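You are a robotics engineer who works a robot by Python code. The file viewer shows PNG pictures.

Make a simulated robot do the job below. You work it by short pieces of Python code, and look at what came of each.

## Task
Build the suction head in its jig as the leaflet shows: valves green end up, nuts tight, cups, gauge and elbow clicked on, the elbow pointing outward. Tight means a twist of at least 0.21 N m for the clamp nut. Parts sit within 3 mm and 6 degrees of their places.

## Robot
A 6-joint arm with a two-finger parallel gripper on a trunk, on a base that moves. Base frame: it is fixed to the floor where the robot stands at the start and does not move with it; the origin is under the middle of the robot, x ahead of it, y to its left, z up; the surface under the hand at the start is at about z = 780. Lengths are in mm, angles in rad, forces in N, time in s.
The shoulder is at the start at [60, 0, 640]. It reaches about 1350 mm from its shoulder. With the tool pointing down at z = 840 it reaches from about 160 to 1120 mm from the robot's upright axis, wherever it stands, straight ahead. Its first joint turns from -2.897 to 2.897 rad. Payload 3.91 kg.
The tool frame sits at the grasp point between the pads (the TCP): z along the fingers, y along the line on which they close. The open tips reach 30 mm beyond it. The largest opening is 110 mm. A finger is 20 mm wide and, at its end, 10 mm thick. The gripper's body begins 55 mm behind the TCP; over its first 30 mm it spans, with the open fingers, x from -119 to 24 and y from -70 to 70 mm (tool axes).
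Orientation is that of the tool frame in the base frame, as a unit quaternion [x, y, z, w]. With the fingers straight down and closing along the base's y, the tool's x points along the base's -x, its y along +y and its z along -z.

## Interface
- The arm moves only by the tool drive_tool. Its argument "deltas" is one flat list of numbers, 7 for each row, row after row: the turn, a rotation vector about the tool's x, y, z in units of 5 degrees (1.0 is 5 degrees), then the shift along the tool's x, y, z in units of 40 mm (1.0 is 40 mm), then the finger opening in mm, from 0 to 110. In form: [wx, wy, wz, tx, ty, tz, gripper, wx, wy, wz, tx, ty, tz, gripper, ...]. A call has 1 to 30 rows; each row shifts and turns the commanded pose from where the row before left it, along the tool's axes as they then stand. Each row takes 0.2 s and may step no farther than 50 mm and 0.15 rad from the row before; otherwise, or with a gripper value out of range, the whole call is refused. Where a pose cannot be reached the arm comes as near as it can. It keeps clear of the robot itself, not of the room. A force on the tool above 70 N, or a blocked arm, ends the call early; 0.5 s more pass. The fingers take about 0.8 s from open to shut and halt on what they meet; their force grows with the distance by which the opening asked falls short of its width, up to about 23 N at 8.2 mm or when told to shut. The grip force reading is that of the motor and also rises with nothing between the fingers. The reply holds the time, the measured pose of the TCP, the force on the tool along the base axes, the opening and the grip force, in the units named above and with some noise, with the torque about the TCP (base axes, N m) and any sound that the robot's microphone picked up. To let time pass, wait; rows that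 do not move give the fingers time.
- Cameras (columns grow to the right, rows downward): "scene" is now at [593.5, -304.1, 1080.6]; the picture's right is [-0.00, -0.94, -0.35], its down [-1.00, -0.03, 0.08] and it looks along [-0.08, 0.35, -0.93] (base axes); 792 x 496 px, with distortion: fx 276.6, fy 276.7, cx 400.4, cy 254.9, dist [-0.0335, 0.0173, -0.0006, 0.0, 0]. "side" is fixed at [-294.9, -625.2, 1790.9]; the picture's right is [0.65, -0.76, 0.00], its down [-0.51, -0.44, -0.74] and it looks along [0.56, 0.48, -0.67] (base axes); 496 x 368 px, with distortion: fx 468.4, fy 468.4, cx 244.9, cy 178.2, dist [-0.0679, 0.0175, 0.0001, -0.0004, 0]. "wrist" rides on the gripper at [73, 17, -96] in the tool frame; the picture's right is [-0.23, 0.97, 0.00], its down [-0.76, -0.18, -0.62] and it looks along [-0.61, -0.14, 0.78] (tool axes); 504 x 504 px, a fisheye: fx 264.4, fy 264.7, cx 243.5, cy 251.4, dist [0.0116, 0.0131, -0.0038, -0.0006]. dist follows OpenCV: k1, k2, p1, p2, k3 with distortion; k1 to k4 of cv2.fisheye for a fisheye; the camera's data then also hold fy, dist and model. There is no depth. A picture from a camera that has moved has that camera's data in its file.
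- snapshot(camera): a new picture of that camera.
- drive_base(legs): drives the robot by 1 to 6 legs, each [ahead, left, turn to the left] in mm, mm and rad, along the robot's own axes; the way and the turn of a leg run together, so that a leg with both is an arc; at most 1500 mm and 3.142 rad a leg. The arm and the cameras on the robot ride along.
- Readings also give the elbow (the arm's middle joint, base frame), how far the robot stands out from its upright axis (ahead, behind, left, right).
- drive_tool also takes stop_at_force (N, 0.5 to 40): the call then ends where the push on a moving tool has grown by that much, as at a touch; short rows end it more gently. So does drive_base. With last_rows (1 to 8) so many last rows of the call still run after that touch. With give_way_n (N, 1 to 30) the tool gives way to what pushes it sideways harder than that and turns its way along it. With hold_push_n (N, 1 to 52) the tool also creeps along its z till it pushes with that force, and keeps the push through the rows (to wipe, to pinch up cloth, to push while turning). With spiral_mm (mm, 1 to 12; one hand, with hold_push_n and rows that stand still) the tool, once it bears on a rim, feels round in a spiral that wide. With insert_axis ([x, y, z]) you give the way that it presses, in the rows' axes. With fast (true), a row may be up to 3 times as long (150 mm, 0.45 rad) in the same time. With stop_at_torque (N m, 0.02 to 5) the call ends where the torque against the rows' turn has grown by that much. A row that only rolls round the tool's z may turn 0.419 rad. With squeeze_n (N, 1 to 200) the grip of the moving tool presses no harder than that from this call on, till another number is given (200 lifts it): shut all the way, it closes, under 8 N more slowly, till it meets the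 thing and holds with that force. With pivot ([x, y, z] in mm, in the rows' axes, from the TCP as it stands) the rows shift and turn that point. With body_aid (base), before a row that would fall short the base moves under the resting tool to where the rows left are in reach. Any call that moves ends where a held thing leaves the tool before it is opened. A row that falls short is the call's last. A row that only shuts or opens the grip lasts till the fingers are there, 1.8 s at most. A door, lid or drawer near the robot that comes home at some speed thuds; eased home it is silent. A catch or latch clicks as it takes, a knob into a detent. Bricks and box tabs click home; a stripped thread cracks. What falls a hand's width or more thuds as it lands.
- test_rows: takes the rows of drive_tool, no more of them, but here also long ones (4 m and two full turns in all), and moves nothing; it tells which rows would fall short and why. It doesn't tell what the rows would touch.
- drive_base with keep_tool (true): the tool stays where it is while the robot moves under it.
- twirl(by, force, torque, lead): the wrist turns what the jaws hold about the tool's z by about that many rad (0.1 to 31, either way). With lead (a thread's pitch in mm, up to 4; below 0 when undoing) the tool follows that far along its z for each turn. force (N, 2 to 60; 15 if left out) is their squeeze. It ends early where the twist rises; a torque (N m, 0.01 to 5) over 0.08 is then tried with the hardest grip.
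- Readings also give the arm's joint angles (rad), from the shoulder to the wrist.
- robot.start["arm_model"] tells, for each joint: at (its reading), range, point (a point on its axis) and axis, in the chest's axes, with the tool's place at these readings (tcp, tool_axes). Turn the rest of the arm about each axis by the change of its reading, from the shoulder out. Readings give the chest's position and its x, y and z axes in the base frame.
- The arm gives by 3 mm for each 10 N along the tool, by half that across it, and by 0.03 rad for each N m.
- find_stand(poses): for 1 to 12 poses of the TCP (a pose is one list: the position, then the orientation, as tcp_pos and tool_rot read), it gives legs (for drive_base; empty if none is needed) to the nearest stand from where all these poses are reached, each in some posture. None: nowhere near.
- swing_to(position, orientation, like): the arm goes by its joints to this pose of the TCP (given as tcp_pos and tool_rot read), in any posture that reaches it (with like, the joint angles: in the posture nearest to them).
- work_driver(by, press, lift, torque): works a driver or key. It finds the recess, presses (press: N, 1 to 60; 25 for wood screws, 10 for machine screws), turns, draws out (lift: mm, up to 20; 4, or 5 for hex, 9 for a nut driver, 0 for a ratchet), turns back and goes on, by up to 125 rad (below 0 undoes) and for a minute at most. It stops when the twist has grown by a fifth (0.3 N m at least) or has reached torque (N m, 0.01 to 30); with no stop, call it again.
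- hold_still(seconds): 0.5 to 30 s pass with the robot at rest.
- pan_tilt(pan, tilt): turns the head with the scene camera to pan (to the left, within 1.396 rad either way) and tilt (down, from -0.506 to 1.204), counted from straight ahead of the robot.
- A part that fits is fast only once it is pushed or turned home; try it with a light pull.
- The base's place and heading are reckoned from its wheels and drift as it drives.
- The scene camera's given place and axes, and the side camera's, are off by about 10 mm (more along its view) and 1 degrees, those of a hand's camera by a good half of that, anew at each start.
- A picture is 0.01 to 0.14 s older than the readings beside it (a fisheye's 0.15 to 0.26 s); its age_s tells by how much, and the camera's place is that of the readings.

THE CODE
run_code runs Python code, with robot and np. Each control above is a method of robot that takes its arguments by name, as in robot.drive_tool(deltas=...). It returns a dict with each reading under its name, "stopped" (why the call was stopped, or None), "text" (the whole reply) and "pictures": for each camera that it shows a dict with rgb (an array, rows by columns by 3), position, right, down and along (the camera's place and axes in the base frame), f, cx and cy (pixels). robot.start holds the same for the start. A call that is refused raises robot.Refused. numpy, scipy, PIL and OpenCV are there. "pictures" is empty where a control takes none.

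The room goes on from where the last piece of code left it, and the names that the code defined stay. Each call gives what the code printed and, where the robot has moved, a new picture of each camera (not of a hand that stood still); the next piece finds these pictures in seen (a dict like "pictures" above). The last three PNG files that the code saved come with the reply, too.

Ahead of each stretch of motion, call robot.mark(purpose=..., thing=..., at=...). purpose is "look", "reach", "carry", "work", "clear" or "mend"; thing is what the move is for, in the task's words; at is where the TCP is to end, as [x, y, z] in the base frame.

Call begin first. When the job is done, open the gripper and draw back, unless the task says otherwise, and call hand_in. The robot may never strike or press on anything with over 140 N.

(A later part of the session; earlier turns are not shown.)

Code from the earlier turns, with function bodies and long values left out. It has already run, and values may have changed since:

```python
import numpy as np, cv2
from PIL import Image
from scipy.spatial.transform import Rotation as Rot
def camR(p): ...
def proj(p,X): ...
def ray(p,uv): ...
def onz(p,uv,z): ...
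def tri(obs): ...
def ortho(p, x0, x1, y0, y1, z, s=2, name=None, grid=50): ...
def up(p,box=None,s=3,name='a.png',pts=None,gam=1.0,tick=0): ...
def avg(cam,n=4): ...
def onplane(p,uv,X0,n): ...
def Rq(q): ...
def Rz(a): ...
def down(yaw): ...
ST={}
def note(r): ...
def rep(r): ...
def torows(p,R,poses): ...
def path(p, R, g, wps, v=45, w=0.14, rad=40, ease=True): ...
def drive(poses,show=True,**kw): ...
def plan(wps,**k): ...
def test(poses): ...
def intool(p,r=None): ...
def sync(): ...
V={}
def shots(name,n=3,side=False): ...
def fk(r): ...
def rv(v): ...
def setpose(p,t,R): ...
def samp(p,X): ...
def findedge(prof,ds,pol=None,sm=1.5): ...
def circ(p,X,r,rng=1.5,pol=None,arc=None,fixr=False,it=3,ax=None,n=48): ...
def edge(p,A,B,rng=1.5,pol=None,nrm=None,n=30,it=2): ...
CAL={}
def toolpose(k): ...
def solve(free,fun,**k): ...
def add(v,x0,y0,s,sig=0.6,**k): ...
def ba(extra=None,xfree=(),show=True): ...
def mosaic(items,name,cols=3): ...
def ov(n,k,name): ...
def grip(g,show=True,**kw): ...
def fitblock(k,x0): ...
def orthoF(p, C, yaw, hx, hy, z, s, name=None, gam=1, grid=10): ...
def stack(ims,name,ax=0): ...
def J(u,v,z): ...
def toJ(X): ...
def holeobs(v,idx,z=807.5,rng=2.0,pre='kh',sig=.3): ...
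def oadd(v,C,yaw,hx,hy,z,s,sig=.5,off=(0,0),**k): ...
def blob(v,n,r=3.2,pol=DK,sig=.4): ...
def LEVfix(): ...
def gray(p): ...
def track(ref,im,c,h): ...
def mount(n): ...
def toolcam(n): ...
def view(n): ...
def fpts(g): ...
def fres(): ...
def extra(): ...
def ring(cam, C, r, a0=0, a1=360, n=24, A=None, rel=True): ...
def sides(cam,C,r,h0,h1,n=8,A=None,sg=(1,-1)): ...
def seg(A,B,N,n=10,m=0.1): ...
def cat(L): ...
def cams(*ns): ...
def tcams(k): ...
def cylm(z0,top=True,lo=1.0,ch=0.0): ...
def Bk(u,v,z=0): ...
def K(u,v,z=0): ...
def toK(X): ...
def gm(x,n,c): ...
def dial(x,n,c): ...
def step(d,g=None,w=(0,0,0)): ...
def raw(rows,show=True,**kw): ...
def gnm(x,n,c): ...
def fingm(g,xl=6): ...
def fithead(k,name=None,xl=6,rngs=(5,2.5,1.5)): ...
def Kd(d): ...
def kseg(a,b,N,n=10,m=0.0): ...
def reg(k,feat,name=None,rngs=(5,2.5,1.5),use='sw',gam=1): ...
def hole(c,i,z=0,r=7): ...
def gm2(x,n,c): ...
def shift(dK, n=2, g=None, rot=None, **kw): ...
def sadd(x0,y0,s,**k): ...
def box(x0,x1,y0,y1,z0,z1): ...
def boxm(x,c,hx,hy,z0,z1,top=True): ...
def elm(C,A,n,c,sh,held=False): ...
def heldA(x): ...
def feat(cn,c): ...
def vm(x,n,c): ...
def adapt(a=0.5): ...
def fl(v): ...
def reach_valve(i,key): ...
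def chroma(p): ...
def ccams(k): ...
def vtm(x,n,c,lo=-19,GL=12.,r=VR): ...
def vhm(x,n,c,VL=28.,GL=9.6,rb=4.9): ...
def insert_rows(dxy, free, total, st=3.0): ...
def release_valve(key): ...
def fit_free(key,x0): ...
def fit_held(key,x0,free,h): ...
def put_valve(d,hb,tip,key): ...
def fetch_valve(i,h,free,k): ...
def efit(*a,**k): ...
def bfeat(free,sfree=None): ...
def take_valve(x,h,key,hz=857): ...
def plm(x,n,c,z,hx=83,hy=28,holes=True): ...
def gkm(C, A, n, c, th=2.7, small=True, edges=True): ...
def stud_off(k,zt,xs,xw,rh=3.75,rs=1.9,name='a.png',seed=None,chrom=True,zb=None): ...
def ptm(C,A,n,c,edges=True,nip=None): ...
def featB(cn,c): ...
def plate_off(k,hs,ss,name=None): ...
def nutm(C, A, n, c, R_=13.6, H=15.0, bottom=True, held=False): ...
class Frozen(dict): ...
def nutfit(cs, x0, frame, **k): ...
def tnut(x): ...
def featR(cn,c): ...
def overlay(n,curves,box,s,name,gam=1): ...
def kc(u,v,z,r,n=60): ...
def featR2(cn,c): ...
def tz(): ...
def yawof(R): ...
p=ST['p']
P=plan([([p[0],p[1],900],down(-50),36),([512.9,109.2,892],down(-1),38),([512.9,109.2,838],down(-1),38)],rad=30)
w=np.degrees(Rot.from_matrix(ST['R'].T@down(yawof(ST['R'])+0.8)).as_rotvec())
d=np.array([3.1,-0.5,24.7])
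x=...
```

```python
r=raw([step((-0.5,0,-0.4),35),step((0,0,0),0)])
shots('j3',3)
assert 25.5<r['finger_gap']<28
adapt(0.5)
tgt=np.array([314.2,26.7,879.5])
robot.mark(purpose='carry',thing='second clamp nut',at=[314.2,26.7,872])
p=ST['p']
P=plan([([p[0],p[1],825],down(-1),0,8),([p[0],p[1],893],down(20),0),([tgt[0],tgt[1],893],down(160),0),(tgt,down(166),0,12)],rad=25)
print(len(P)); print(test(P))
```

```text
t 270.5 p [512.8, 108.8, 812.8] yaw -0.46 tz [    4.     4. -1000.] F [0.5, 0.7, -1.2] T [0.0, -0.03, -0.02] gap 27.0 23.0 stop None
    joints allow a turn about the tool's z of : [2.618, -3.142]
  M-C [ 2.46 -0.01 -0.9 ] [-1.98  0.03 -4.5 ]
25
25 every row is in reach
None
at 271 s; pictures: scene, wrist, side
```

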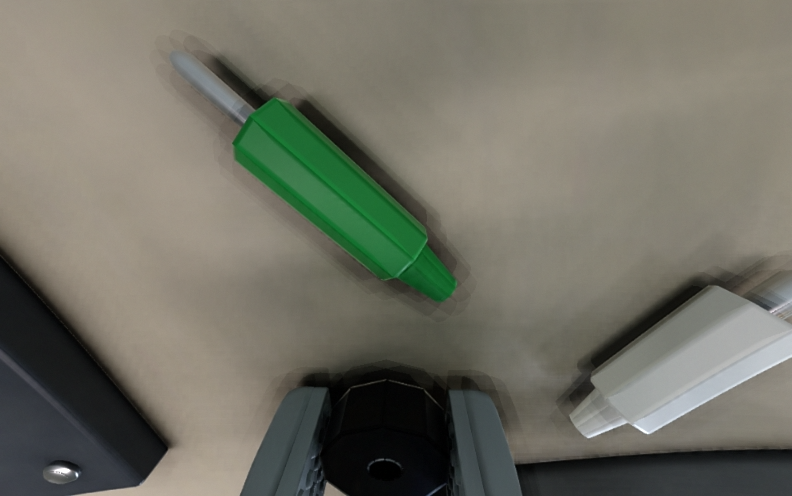

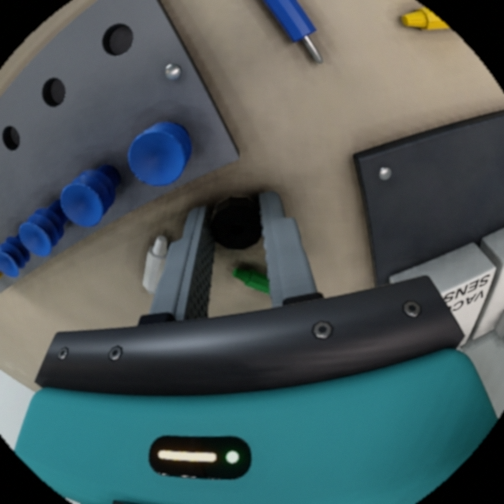

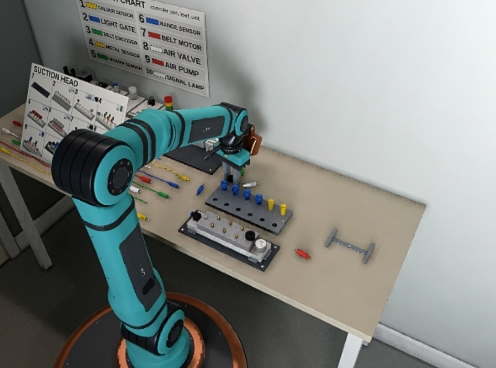

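```python
drive(P)
shots('j4',3); fithead('j4')
xh2=nutfit(tcams('j4'),np.array([0,0,18,0,0,0]),tnut,held=True,gam=.5,rngs=(5,3,1.5),prior=[5,5,3,.02,.02,.2],name='b.png')
print(xh2)
Image.fromarray(V['j4s']['rgb']).resize((1584,992),Image.LANCZOS).save('a.png')
```

```text
t 276.2 p [313.8, 25.6, 879.7] yaw 165.41 tz [   -2.     2. -1000.] F [-0.4, -0.4, 0.3] T [-0.01, 0.0, 0.05] gap 27.0 22.4 stop None
    joints allow a turn about the tool's z of : [5.76, -0.175]
fit [-0.75  0.06 17.08  0.01  0.01 -0.01] {'j4s': 0.21, 'j4w': 0.16}
[-0.75  0.06 17.08  0.01  0.01 -0.01]
at 276 s; pictures: scene, wrist, side, b.png, a.png
```

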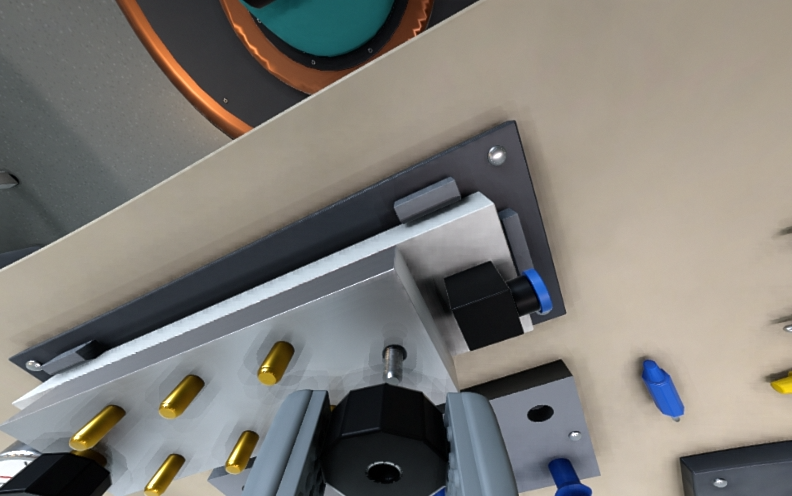

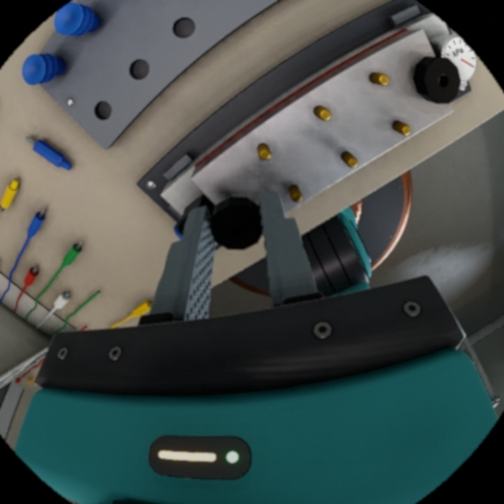

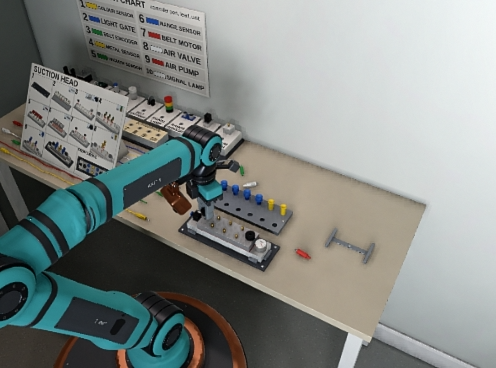

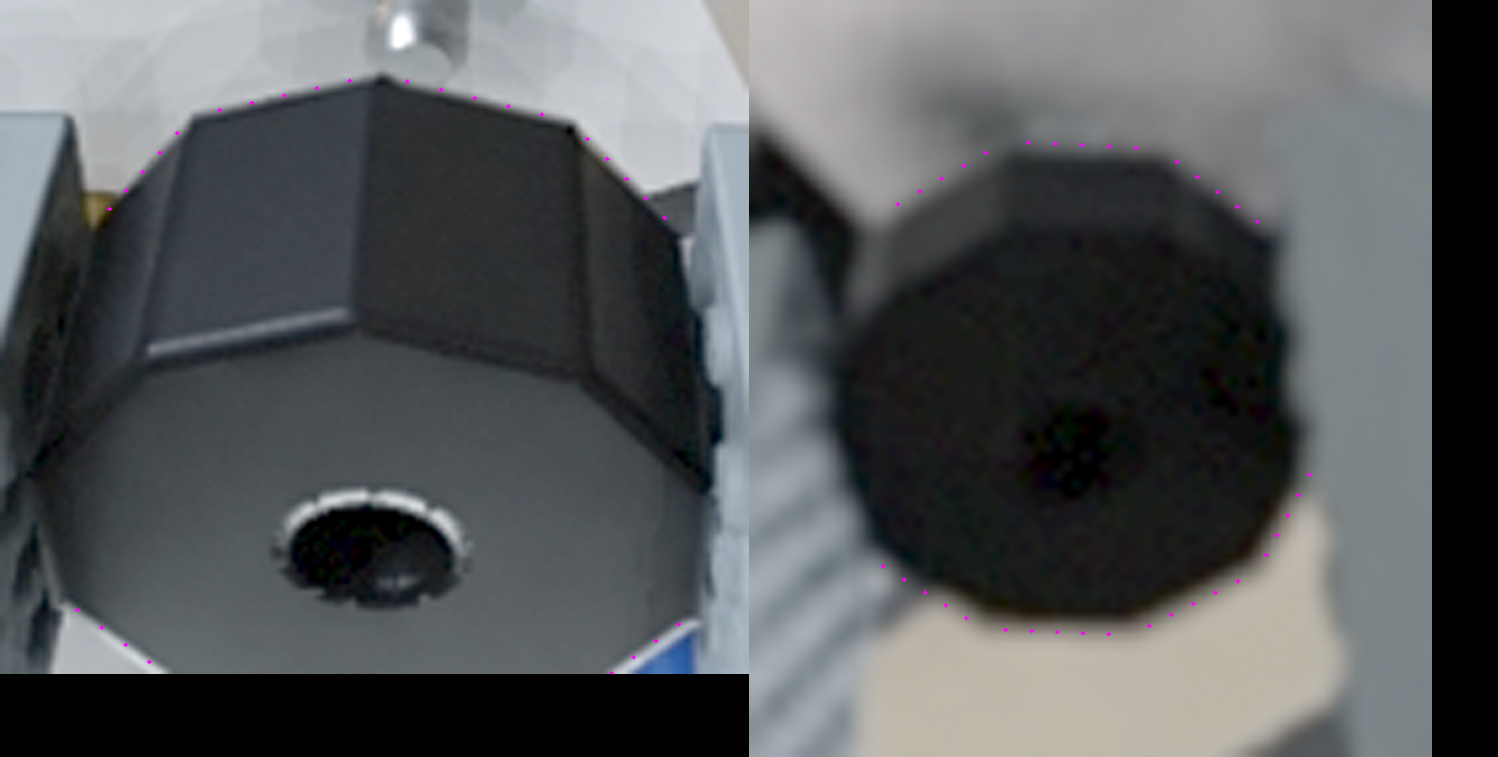

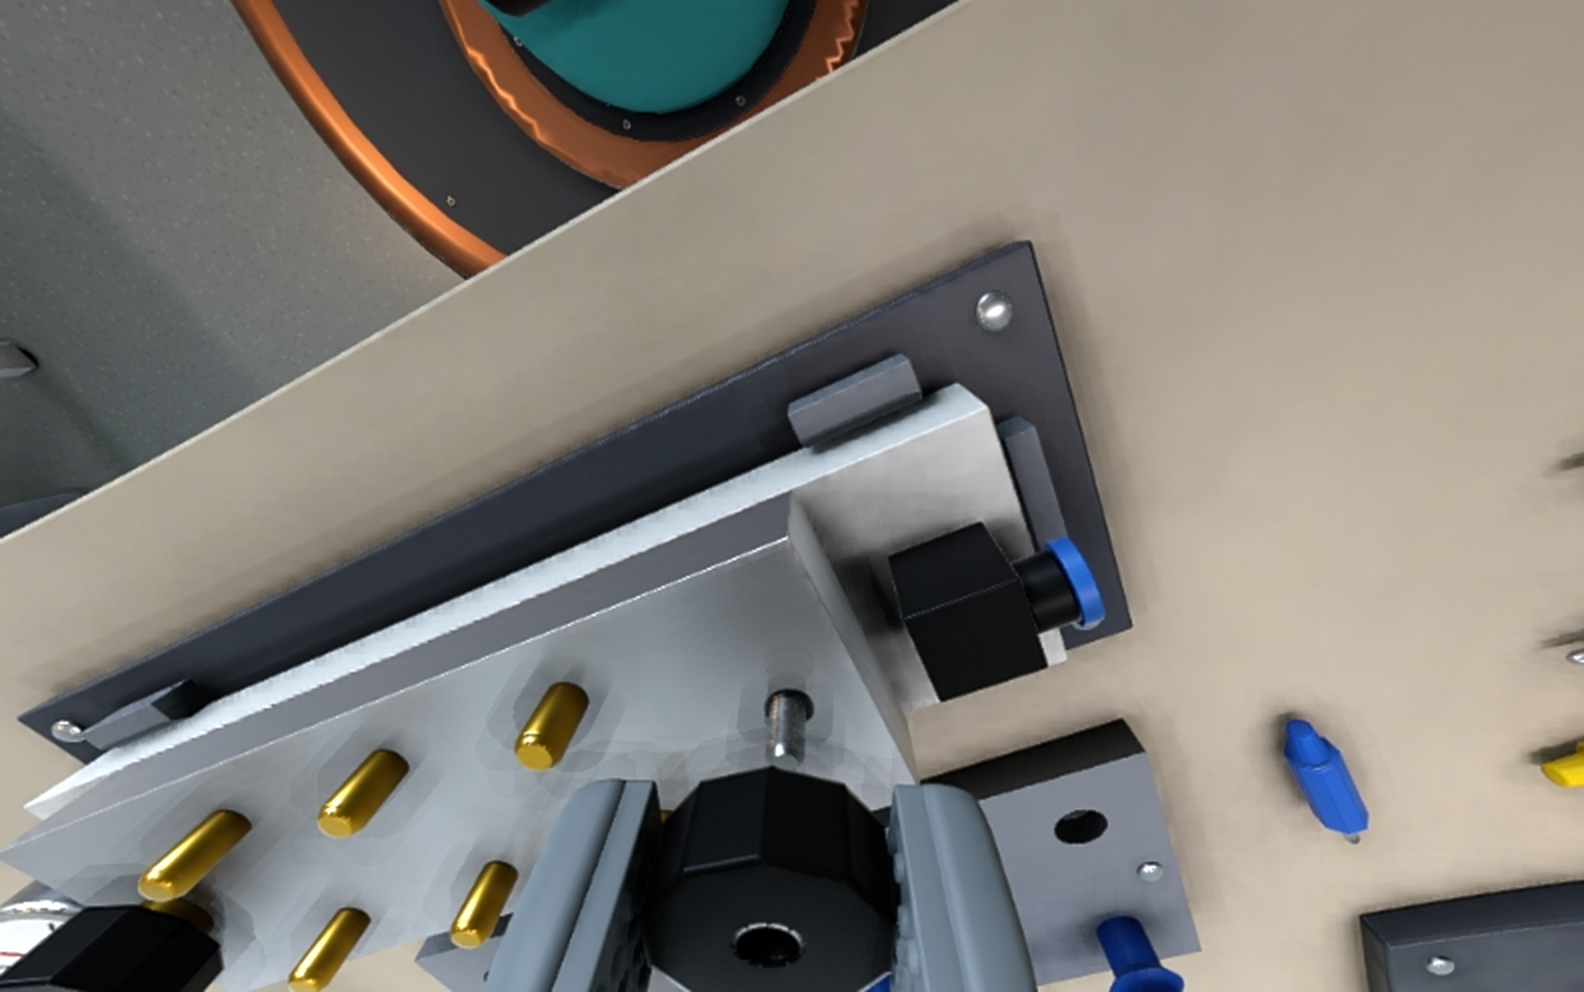

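```python
def featL(cn,c):
    L=[]
    if cn=='s':
        L+=[kseg((-28,-60,21),(-28,80,21),(-1,0,0),16),kseg((-22,83,21),(22,83,21),(0,1,0),8)]
        for u,v in [(16,0),(-16,0),(-16,38),(-16,-38),(16,38)]:
            L+=[sides(c,K(u,v,0),3.25,23,28,4)]
    else:
        L+=[kseg((28,-70,21),(28,75,21),(1,0,0),14),kseg((-28,-60,21),(-28,30,21),(-1,0,0),10)]
        for u,v in [(16,0),(-16,0),(-16,38),(-16,-38),(16,38),(16,-38)]:
            L+=[ring(c,K(u,v,31.5),3.1,130,230,4)] if False else []
    return L
CAL['Tj4']=np.zeros(6)
t,R=reg('j4',featL,name='a.png',rngs=(7,4,2.5,1.5))
hub=t+R@(xh2[:3]+[0,0,16])
print('TCP K',toK(t),'hub K',toK(hub),'tilt',R[:,2]*1000, CAL['Tj4'])
a=overlay('j4s',[(kc(0,70,21,4.1),(255,0,0)),(kc(0.8,70,30,3),(0,255,0)),(kc(0.8,70,31,1.9),(255,255,0))],(372,338,417,390),16,None)
b=overlay('j4s',[],(372,338,417,390),16,None)
Image.fromarray(np.hstack([a,b])).save('b.png')
```

```text
fit [ 0.02  0.24  0.45 -0.38  0.36 -2.67 -0.27  0.22] {'j4s': 0.57, 'j4w': 0.11}
TCP K [ 0.47 68.95 72.6 ] hub K [-0.27 69.27 39.52] tilt [   -1.48     1.78 -1000.  ] [ 0.02  0.24  0.45 -0.    0.   -0.  ]
at 276 s; pictures: a.png, b.png
```

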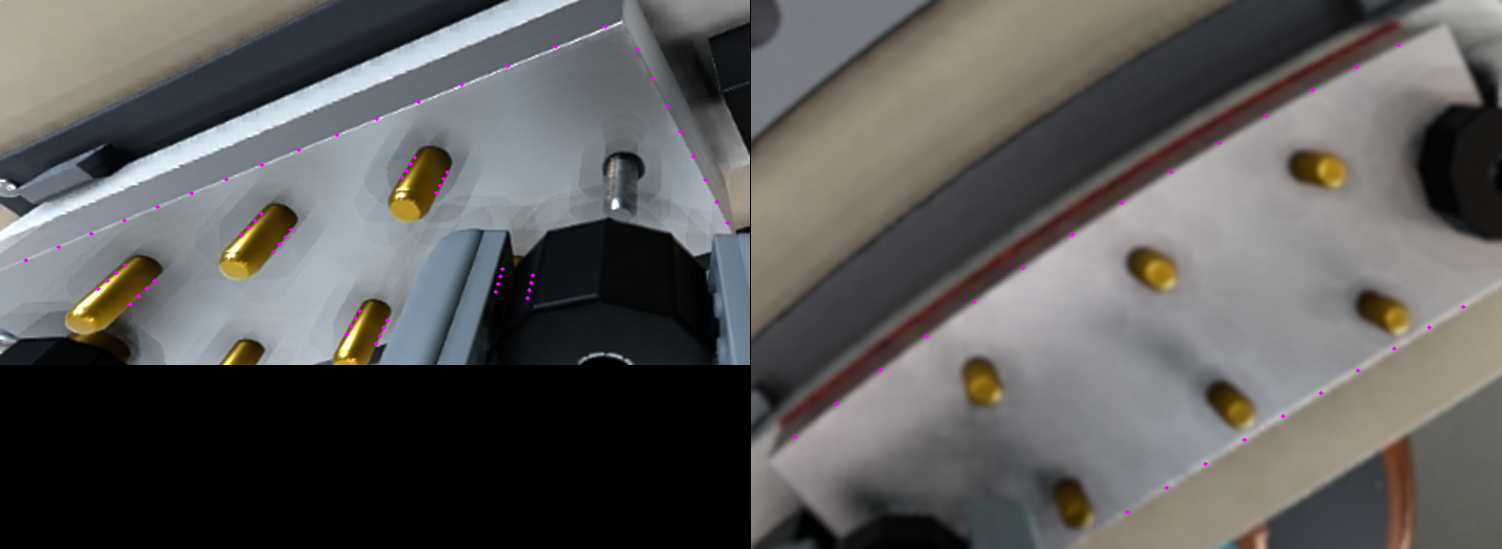

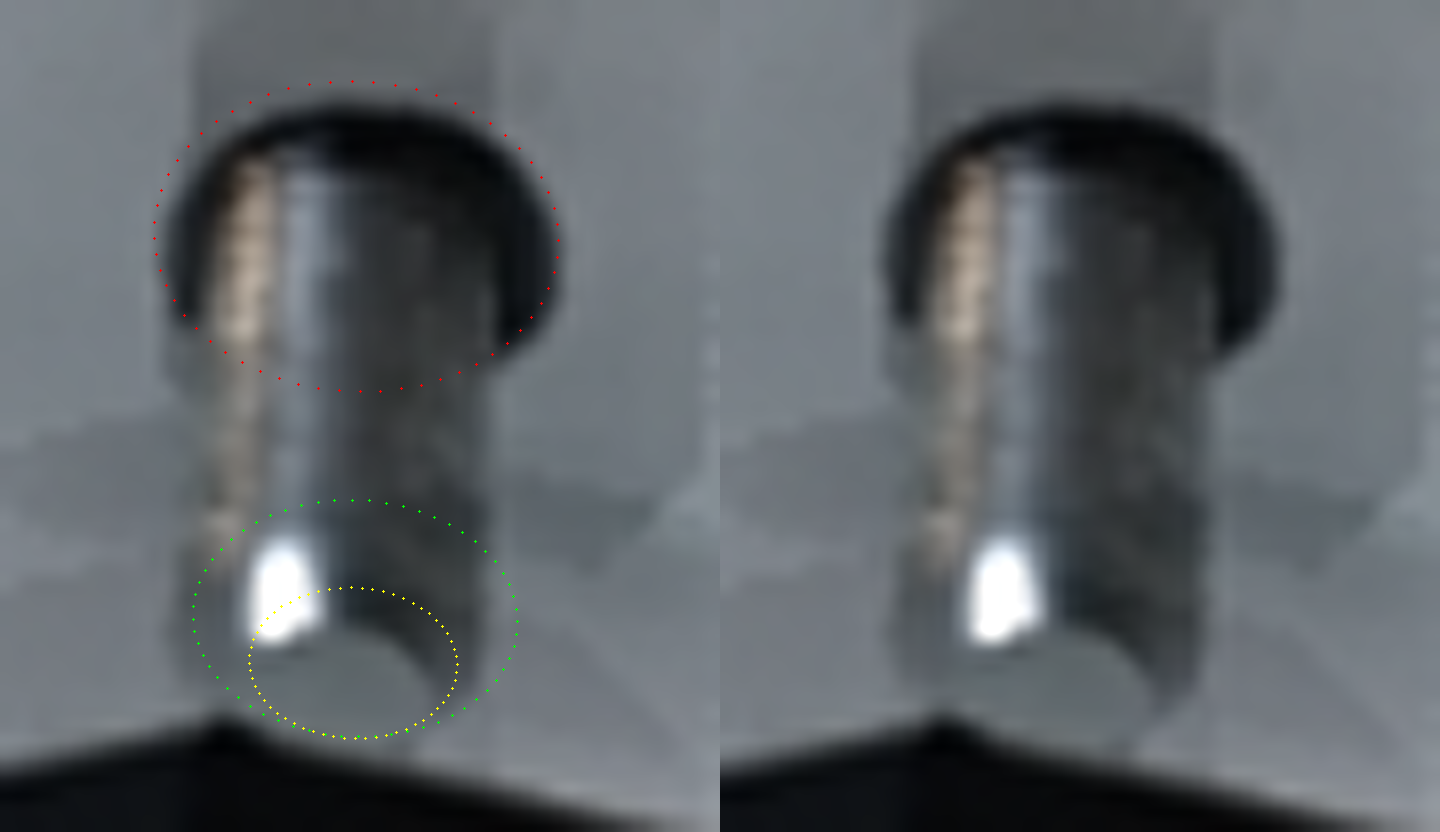

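```python
p0=ST['p'].copy()
r=raw(insert_rows((1.35,0.2),7,16,st=1.8),stop_at_force=4)
print('moved K',(ST['p']-p0)@Rz(10)); sync()
shots('j5',3); fithead('j5')
CAL['Tj5']=np.zeros(6)
t,R=reg('j5',featL,name=None,rngs=(7,4,2.5,1.5))
x=nutfit(tcams('j5'),xh2,tnut,held=True,gam=.5,rngs=(5,3,1.5),prior=[5,5,3,.02,.02,.2],name=None)
print('TCP K',toK(t),'hub K',toK(t+R@(x[:3]+[0,0,16])),x)
```

```text
t 278.5 p [314.5, 26.5, 866.1] yaw 165.41 tz [   -2.     0. -1000.] F [-1.2, 0.0, -0.3] T [-0.06, 0.02, 0.0] gap 27.0 22.7 stop stopped in row 8: the force on the tool changed by as much as was asked; the commanded pose now lies on the row's line, as far along as the tool got
    joints allow a turn about the tool's z of : [5.76, -0.175]
    stopped in row 8 : the force on the tool changed by as much as was asked; the commanded pose now lies on the row's line, as far along as the tool got
moved K [  0.85   0.76 -13.6 ]
fit [ 0.52 -0.23 -0.28  0.39  0.39 -0.61 -0.06  0.38] {'j5s': 0.53, 'j5w': 0.15}
fit [-0.79  0.32 17.19 -0.   -0.   -0.02] {'j5s': 0.17, 'j5w': 0.3}
TCP K [ 1.72 69.16 58.27] hub K [ 0.83 69.22 25.08] [-0.79  0.32 17.19 -0.   -0.   -0.02]
at 279 s; pictures: scene, wrist, side
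```

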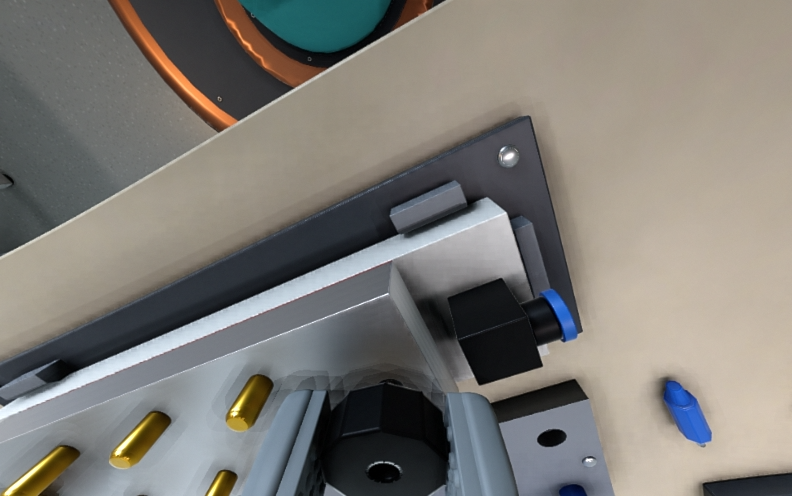

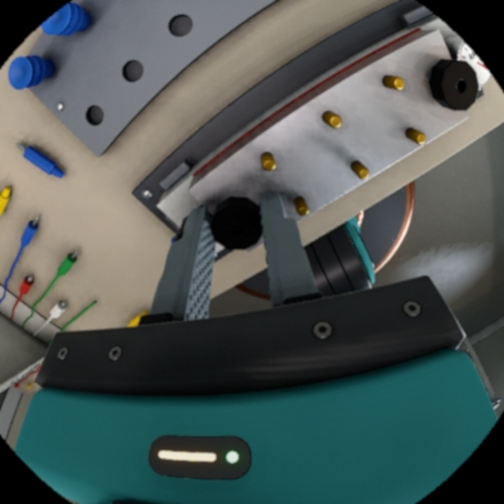

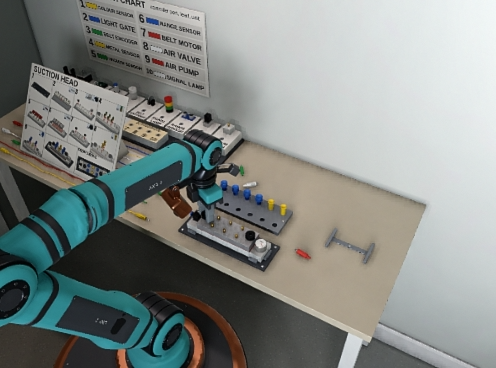

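```python
robot.mark(purpose='work',thing='second clamp nut',at=[314,26.7,862])
p0=ST['p'].copy()
try:
    r=raw([step((0,0,0),0,(0,0,324/14))]*14,hold_push_n=4,stop_at_torque=0.12,pivot=[-0.75,0.15,0])
except robot.Refused as e:
    print('refused',e)
    r=raw([step((0,0,0),0,(0,0,8.4))]*30,hold_push_n=4,stop_at_torque=0.12,pivot=[-0.75,0.15,0])
print('moved K',(ST['p']-p0)@Rz(10)); sync()
shots('j6',3); fithead('j6')
x=nutfit(tcams('j6'),xh2,tnut,held=True,gam=.5,rngs=(5,3,1.5),prior=[5,5,3,.02,.02,.2],name='a.png')
print(x, toK(ST['p']+ST['R']@x[:3]))
```

```text
t 283.2 p [315.4, 25.3, 863.7] yaw -158.32 tz [    0.    -2. -1000.] F [-1.4, 0.1, 2.1] T [0.03, 0.03, 0.02] gap 27.0 22.7 stop None
    joints allow a turn about the tool's z of : [0.0, -5.76]
moved K [ 0.68 -1.34 -2.4 ]
fit [-0.73  0.11 17.11  0.01  0.   -0.01] {'j6s': 0.25, 'j6w': 0.18}
[-0.73  0.11 17.11  0.01  0.   -0.01] [ 1.24 67.85 39.04]
at 283 s; pictures: scene, wrist, side, a.png
```

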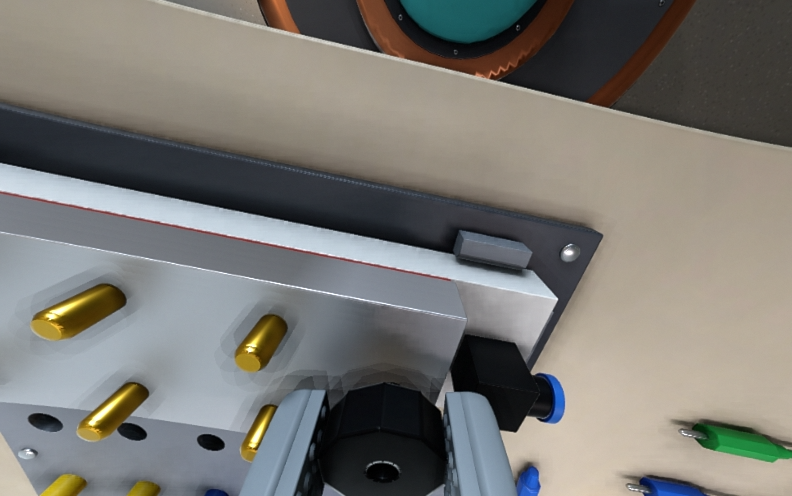

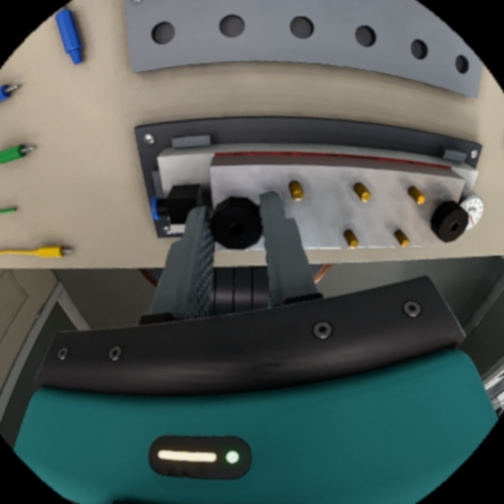

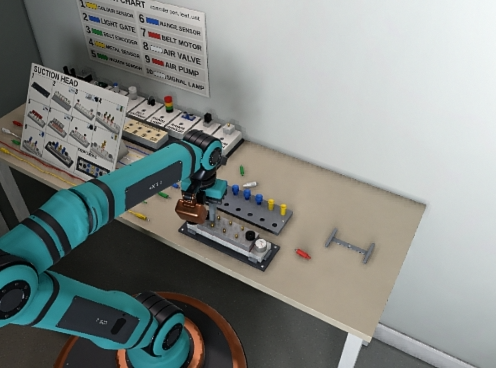

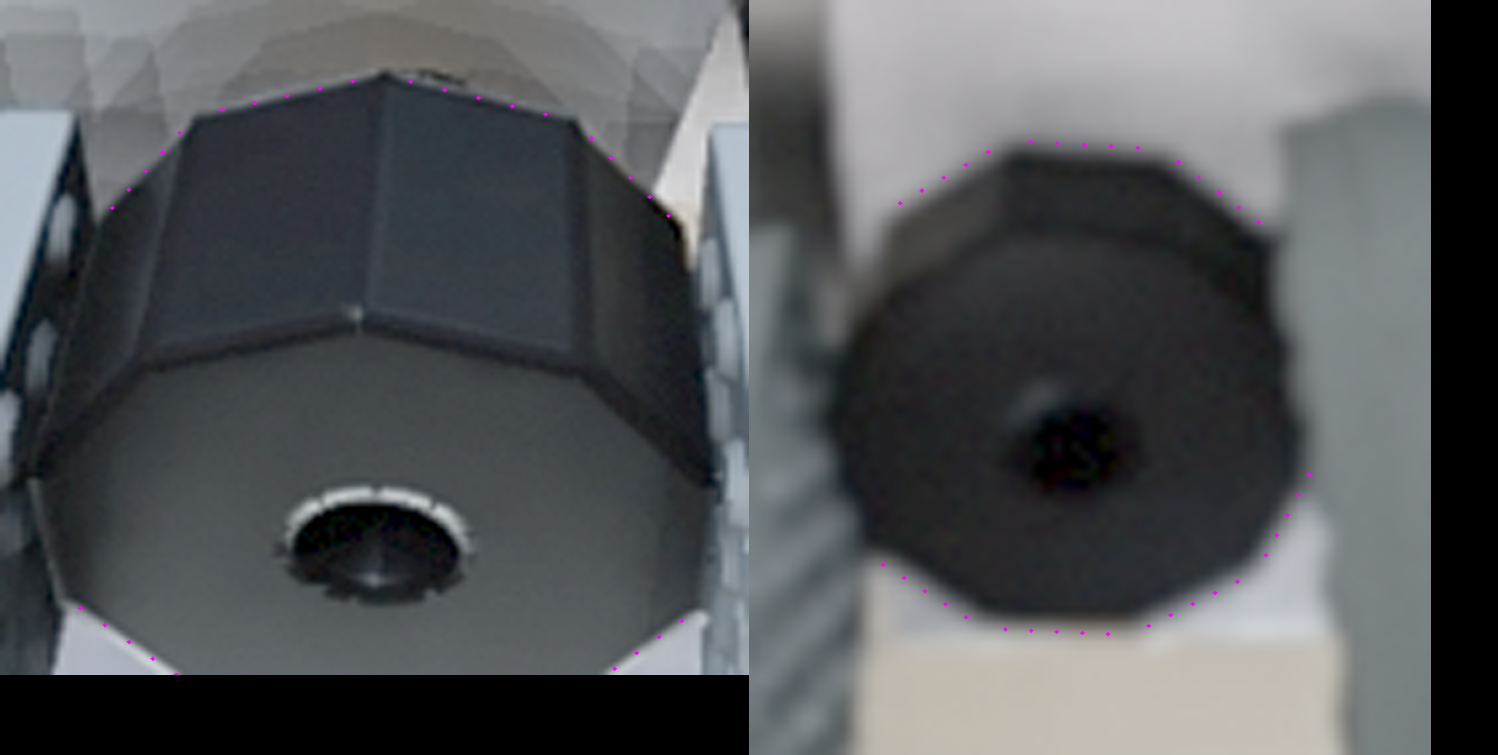

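```python
def featL2(cn,c):
    L=[]
    if cn=='s':
        L+=[kseg((-28,-20,21),(-28,80,21),(-1,0,0),16),kseg((-26,83,21),(-5,83,21),(0,1,0),8),kseg((28,-50,21),(28,20,21),(1,0,0),8)]
        for u,v in [(16,0),(-16,0),(-16,38)]:
            L+=[sides(c,K(u,v,0),3.25,23,28,4)]
    else:
        L+=[kseg((28,-70,21),(28,80,21),(1,0,0),14),kseg((-28,-60,21),(-28,30,21),(-1,0,0),10)]
    return L
def nuth(k,x0):
    CAL['T'+k]=np.zeros(6)
    t,R=reg(k,featL2,name=None,rngs=(7,4,2.5,1.5))
    x=nutfit(tcams(k),x0,tnut,held=True,gam=.5,rngs=(5,3,1.5),prior=[5,5,3,.02,.02,.2],name=None)
    print('TCP K',toK(t),'nut top K',toK(t+R@x[:3]),x); return x
x=nuth('j6',xh2)
def stroke(dx,dz,deg=324,n=14,tq=0.12,back=324):
    rows=[step((0,0,0),33)]+[step((dx[0],dx[1],dz),33,(0,0,-6))]+[step((0,0,0),33,(0,0,-(back-6)/14))]*14+[step((0,0,0),0)]
    raw(rows)
    r=raw([step((0,0,0),0,(0,0,deg/n))]*n,hold_push_n=3,stop_at_torque=tq); sync()
    return r
r=stroke(x[:2],-1.5)
shots('j7',3); fithead('j7'); x=nuth('j7',np.array([0,0,18.3,0,0,0]))
```

```text
fit [-0.53  1.17  1.21  0.23  0.36 -2.5   0.03 -0.58] {'j6s': 0.33, 'j6w': 0.56}
fit [-0.78  0.1  17.18  0.01  0.   -0.01] {'j6s': 0.25, 'j6w': 0.18}
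TCP K [ 1.61 69.38 57.37] nut top K [ 0.87 69.09 40.19] [-0.78  0.1  17.18  0.01  0.   -0.01]
t 288.0 p [314.4, 27.1, 865.0] yaw 165.52 tz [    3.     6. -1000.] F [0.1, -0.6, 0.0] T [-0.04, -0.06, 0.03] gap 27.0 22.5 stop None
    joints allow a turn about the tool's z of : [5.76, -0.175]
t 292.8 p [313.9, 26.8, 863.8] yaw -158.32 tz [    2.    -2. -1000.] F [-0.3, 0.1, 2.1] T [0.04, -0.03, 0.02] gap 27.0 22.5 stop None
    joints allow a turn about the tool's z of : [0.0, -5.76]
fit [ 0.12 -1.07  0.29 -0.91  0.55 -3.73 -0.38 -0.39] {'j7s': 0.32, 'j7w': 0.63}
fit [ 0.24 -0.19 17.25  0.01  0.   -0.01] {'j7s': 0.26, 'j7w': 0.36}
TCP K [ 0.65 68.8  56.55] nut top K [ 0.9  68.99 39.29] [ 0.24 -0.19 17.25  0.01  0.   -0.01]
at 293 s; pictures: scene, wrist, side
```

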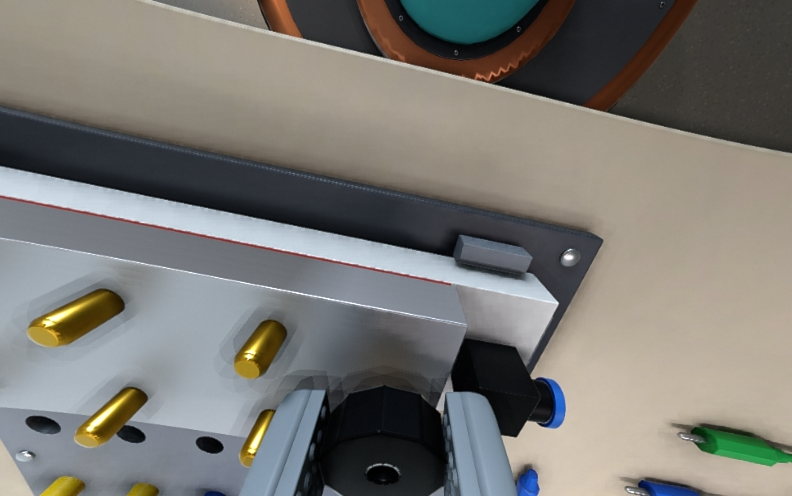

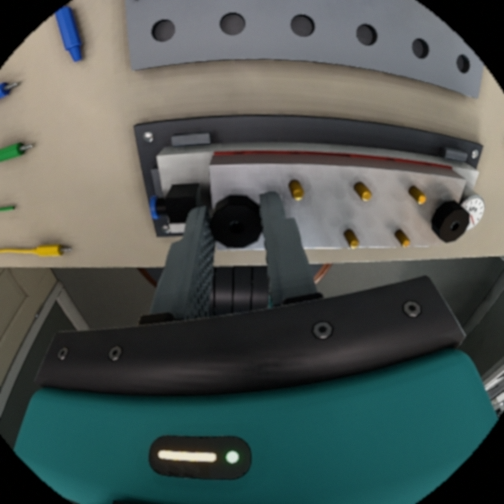

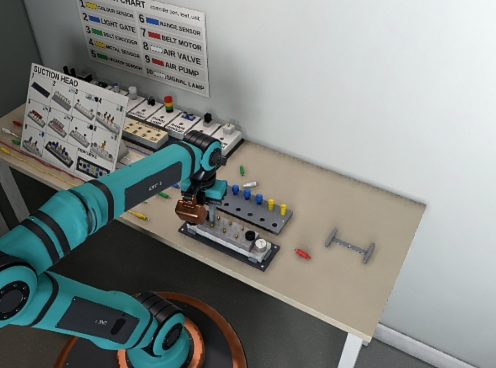

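```python
for k in ('j8','j9'):
    r=stroke(x[:2]*0.5,-1.3)
    shots(k,3); fithead(k); x=nuth(k,np.array([0,0,17.8,0,0,0]))
    if r['stopped']: break
```

```text
t 297.2 p [313.5, 26.8, 864.2] yaw 165.75 tz [    2.    -0. -1000.] F [0.0, 1.3, -0.2] T [-0.09, 0.05, 0.02] gap 27.0 22.7 stop None
    joints allow a turn about the tool's z of : [5.76, -0.175]
t 302.0 p [313.7, 26.9, 863.3] yaw -158.44 tz [    2.     0. -1000.] F [-1.4, 0.4, 2.3] T [0.02, 0.05, 0.01] gap 27.0 22.9 stop None
    joints allow a turn about the tool's z of : [0.0, -5.76]
fit [ 0.55 -1.06  0.15  0.38  1.59 -1.58 -0.2   0.17] {'j8s': 0.37, 'j8w': 0.44}
fit [-0.07 -0.25 17.59  0.01 -0.   -0.02] {'j8s': 0.28, 'j8w': 0.42}
TCP K [ 0.89 68.87 55.91] nut top K [ 0.84 69.11 38.32] [-0.07 -0.25 17.59  0.01 -0.   -0.02]
t 306.3 p [314.5, 27.4, 864.6] yaw 165.75 tz [    0.    -0. -1000.] F [-1.2, 1.1, 2.9] T [-0.05, 0.03, 0.02] gap 27.0 22.5 stop None
    joints allow a turn about the tool's z of : [5.76, -0.175]
t 311.0 p [313.8, 27.6, 863.4] yaw -158.55 tz [    4.     1. -1000.] F [-0.8, 0.4, 2.0] T [0.0, 0.0, 0.03] gap 27.0 22.7 stop None
    joints allow a turn about the tool's z of : [0.0, -5.76]
fit [ 0.31 -1.64 -0.22 -2.36  0.97 -4.48 -0.73 -0.08] {'j9s': 0.22, 'j9w': 1.2}
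fit [ 0.3  -0.16 18.42  0.01 -0.   -0.01] {'j9s': 0.2, 'j9w': 0.26}
TCP K [ 0.77 69.01 55.63] nut top K [ 1.14 69.18 37.21] [ 0.3  -0.16 18.42  0.01 -0.   -0.01]
at 311 s; pictures: scene, wrist, side
```

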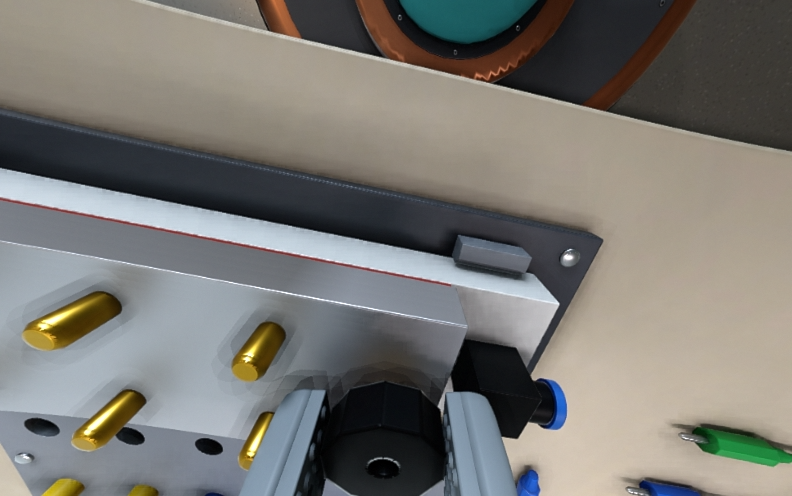

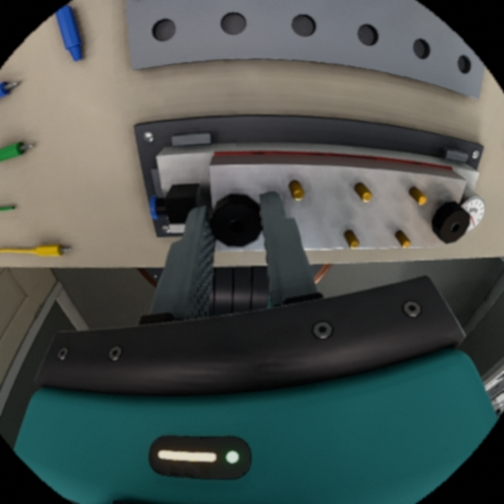

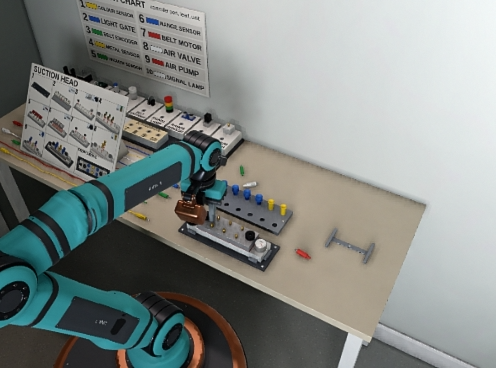

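```python
r=stroke(x[:2]*0.5,-0.4,deg=300,n=30,tq=0.2)
print(r['text'])
shots('jA',3); fithead('jA')
for a0 in (-0.15,0.0):
    x=nutfit(tcams('jA'),np.array([0,0,18.5,0,0,a0]),tnut,held=True,gam=.5,rngs=(5,3,1.5),prior=[3,3,3,.02,.02,.2],name=None)
    print(x,np.degrees(x[5]))
```

```text
t 315.8 p [314.2, 28.3, 863.3] yaw 165.52 tz [    2.     2. -1000.] F [-1.7, -0.3, 0.2] T [0.03, -0.05, -0.02] gap 27.0 23.0 stop None
    joints allow a turn about the tool's z of : [5.76, -0.175]
t 320.0 p [314.2, 26.6, 861.9] yaw 2.75 tz [    2.     0. -1000.] F [-0.4, 2.2, -0.6] T [0.04, -0.01, -0.13] gap 26.6 22.8 stop stopped in row 17: the torque grew by the amount asked; the commanded pose is now the measured one
    joints allow a turn about the tool's z of : [2.967, -2.967]
    stopped in row 17 : the torque grew by the amount asked; the commanded pose is now the measured one
time_s: 320.0
tcp_pos: [314.2, 26.6, 861.9]
tool_rot: [-0.024, 1.0, 0.0, 0.001]
force: [-0.4, 2.2, -0.6]
torque: [0.04, -0.01, -0.13]
finger_gap: 26.6
finger_force: 22.8
joint angles: [-0.106, -0.581, 0.0, 2.407, 0.0, 1.312, 0.061]
elbow: [-224.9, -27.3, 1158.9]
joints allow a turn about the tool's z of: [2.967, -2.967]
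robot x, y, heading: [3.4, 0.6, -0.0]
stands out: [429.0, 308.0, 305.0, 305.0]
chest position: [60.4, 0.5, 639.9]
chest axes: [[1.0, 0.0, -0.0003], [0.0, 1.0, 0.0], [0.0003, 0.0, 1.0]]
head pan, tilt: [0.0, 0.419]
stopped in row 17: the torque grew by the amount asked; the commanded pose is now the measured one
fit [-0.08 -0.12 17.4  -0.02  0.01 -0.11] {'jAs': 0.27, 'jAw': 0.33}
[-0.08 -0.12 17.4  -0.02  0.01 -0.11] -6.367917520194204
fit [-0.1  -0.03 17.39 -0.01  0.01 -0.1 ] {'jAs': 0.36, 'jAw': 0.27}
[-0.1  -0.03 17.39 -0.01  0.01 -0.1 ] -5.848514900566239
at 320 s; pictures: scene, wrist, side
```

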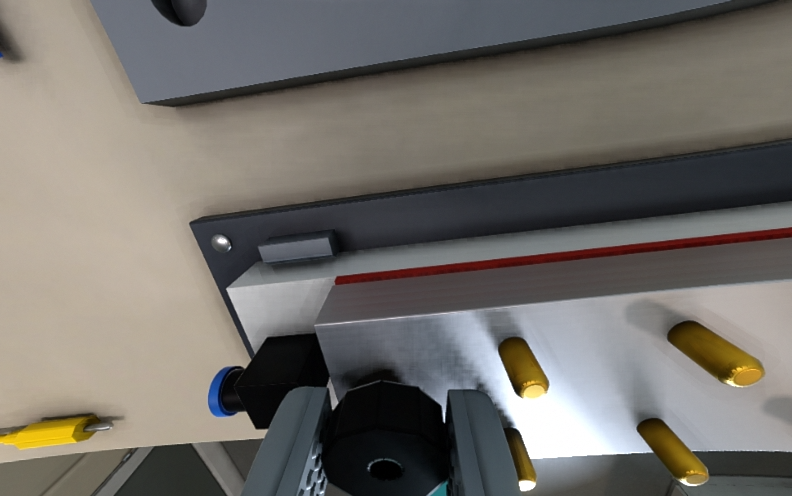

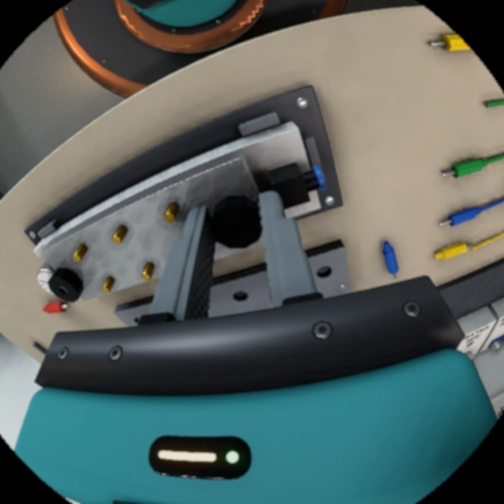

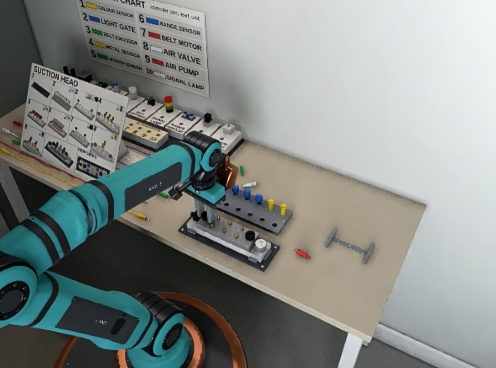

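```python
r=raw([step((0,0,0),0,(0,0,5))]*4,stop_at_torque=0.55)
shots('jB',3); fithead('jB')
x=nutfit(tcams('jB'),np.array([0,0,17.5,0,0,-0.25]),tnut,held=True,gam=.5,rngs=(5,3,1.5),prior=[3,3,3,.02,.02,.2],name=None)
print(x,np.degrees(x[5]))
```

```text
t 321.2 p [313.9, 26.8, 861.9] yaw -16.21 tz [    2.    -0. -1000.] F [0.5, 0.1, -0.4] T [-0.03, 0.02, 0.24] gap 26.3 22.5 stop None
    joints allow a turn about the tool's z of : [2.618, -3.316]
fit [-0.84 -0.08 17.33 -0.    0.02 -0.3 ] {'jBs': 0.2, 'jBw': 0.33}
[-0.84 -0.08 17.33 -0.    0.02 -0.3 ] -17.170905673537863
at 321 s; pictures: scene, wrist, side
```

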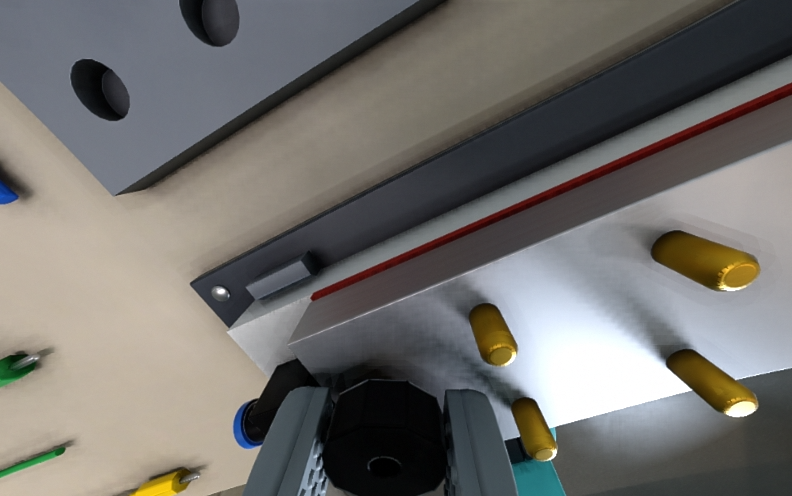

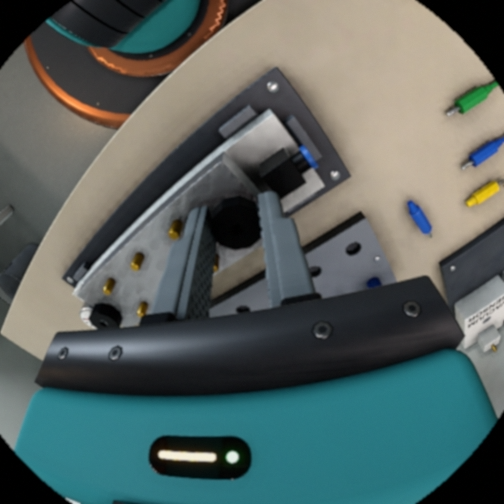

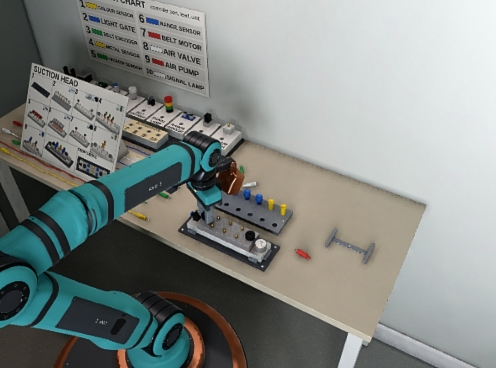

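```python
r=raw([step((0,0,0),0,(0,0,6))])
shots('jC',3,side=True); fithead('jC')
x=nutfit(tcams('jC'),np.array([-0.8,0,17.4,0,0,-0.32]),tnut,held=True,gam=.5,rngs=(5,3,1.5),prior=[3,3,3,.02,.02,.2],name=None)
print(x,np.degrees(x[5]))
```

```text
t 321.9 p [314.1, 26.8, 861.9] yaw -22.15 tz [    2.     2. -1000.] F [0.5, 0.3, 0.6] T [0.01, -0.02, 0.32] gap 26.3 22.5 stop None
    joints allow a turn about the tool's z of : [2.443, -3.491]
fit [-0.73 -0.13 17.26  0.    0.03 -0.32] {'jCs': 0.29, 'jCw': 0.34}
[-0.73 -0.13 17.26  0.    0.03 -0.32] -18.268598284794166
at 322 s; pictures: scene, wrist, side
```

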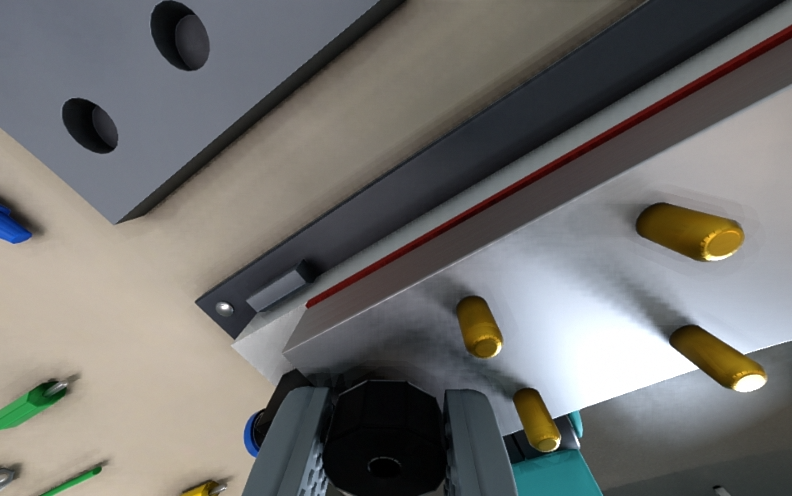

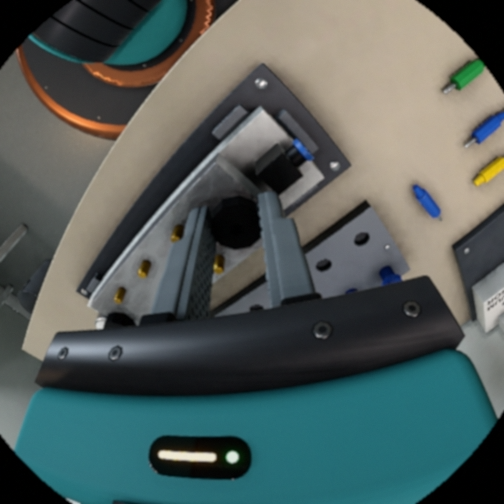

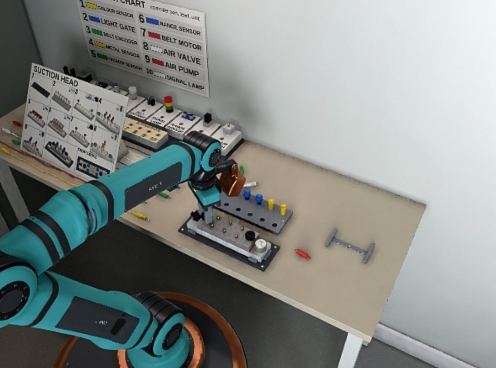

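```python
def vis(n,X):
    p=view(n); uv=proj(p,np.array([X]))[0]; d=np.asarray(X)-p['position']
    h,w=p['rgb'].shape[:2]
    return uv,np.linalg.norm(d),(d@p['along']>0 and 15<uv[0]<w-15 and 15<uv[1]<h-15)
for nm,v in [('Y2',-90),('Y1',-50),('B4',-10),('B3',30),('B2',70),('B1',110)]:
    X=K(157,v,0); X[2]=815
    L=[]
    for n in V:
        if n[-1] in 's' and 'tp' in V[n]:
            try:
                uv,d,ok=vis(n,X)
                if ok: L.append((round(d),n,uv.round().astype(int).tolist()))
            except Exception as e: pass
    print(nm,sorted(L)[:14])
```

```text
Y2 [(157, 'g0s', [682, 190]), (243, 'Hs', [672, 427]), (254, 'Bs', [589, 438])]
Y1 [(135, 'g0s', [617, 126]), (209, 'i5s', [707, 478]), (213, 'i4s', [687, 463]), (220, 'Hs', [704, 376]), (285, 'Bs', [576, 474])]
B4 [(62, 'e1s', [770, 349]), (122, 'g0s', [538, 50]), (202, 'Hs', [744, 312])]
B3 [(61, 'd1s', [773, 355]), (206, 'h3s', [30, 398]), (207, 'g4s', [19, 404]), (241, 'As', [435, 52])]
B2 [(61, 'c1s', [752, 349]), (226, 'g5s', [55, 474]), (229, 'h3s', [76, 455]), (230, 'g4s', [67, 462]), (237, 'As', [390, 90])]
B1 [(239, 'As', [348, 125])]
at 322 s; pictures: none, as the robot has not moved
```

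```python
up(V['g0s'],(470,0,792,250),4,'a.png')
ims=[cv2.resize(V[n]['rgb'],None,fx=1,fy=1) for n in ['d1s','e1s','f1s','f2s']]
Image.fromarray(np.vstack([np.hstack(ims[:2]),np.hstack(ims[2:])])).save('b.png')
up(V['i5s'],(560,340,792,496),6,'c.png')
```

```text
at 322 s; pictures: a.png, b.png, c.png
```

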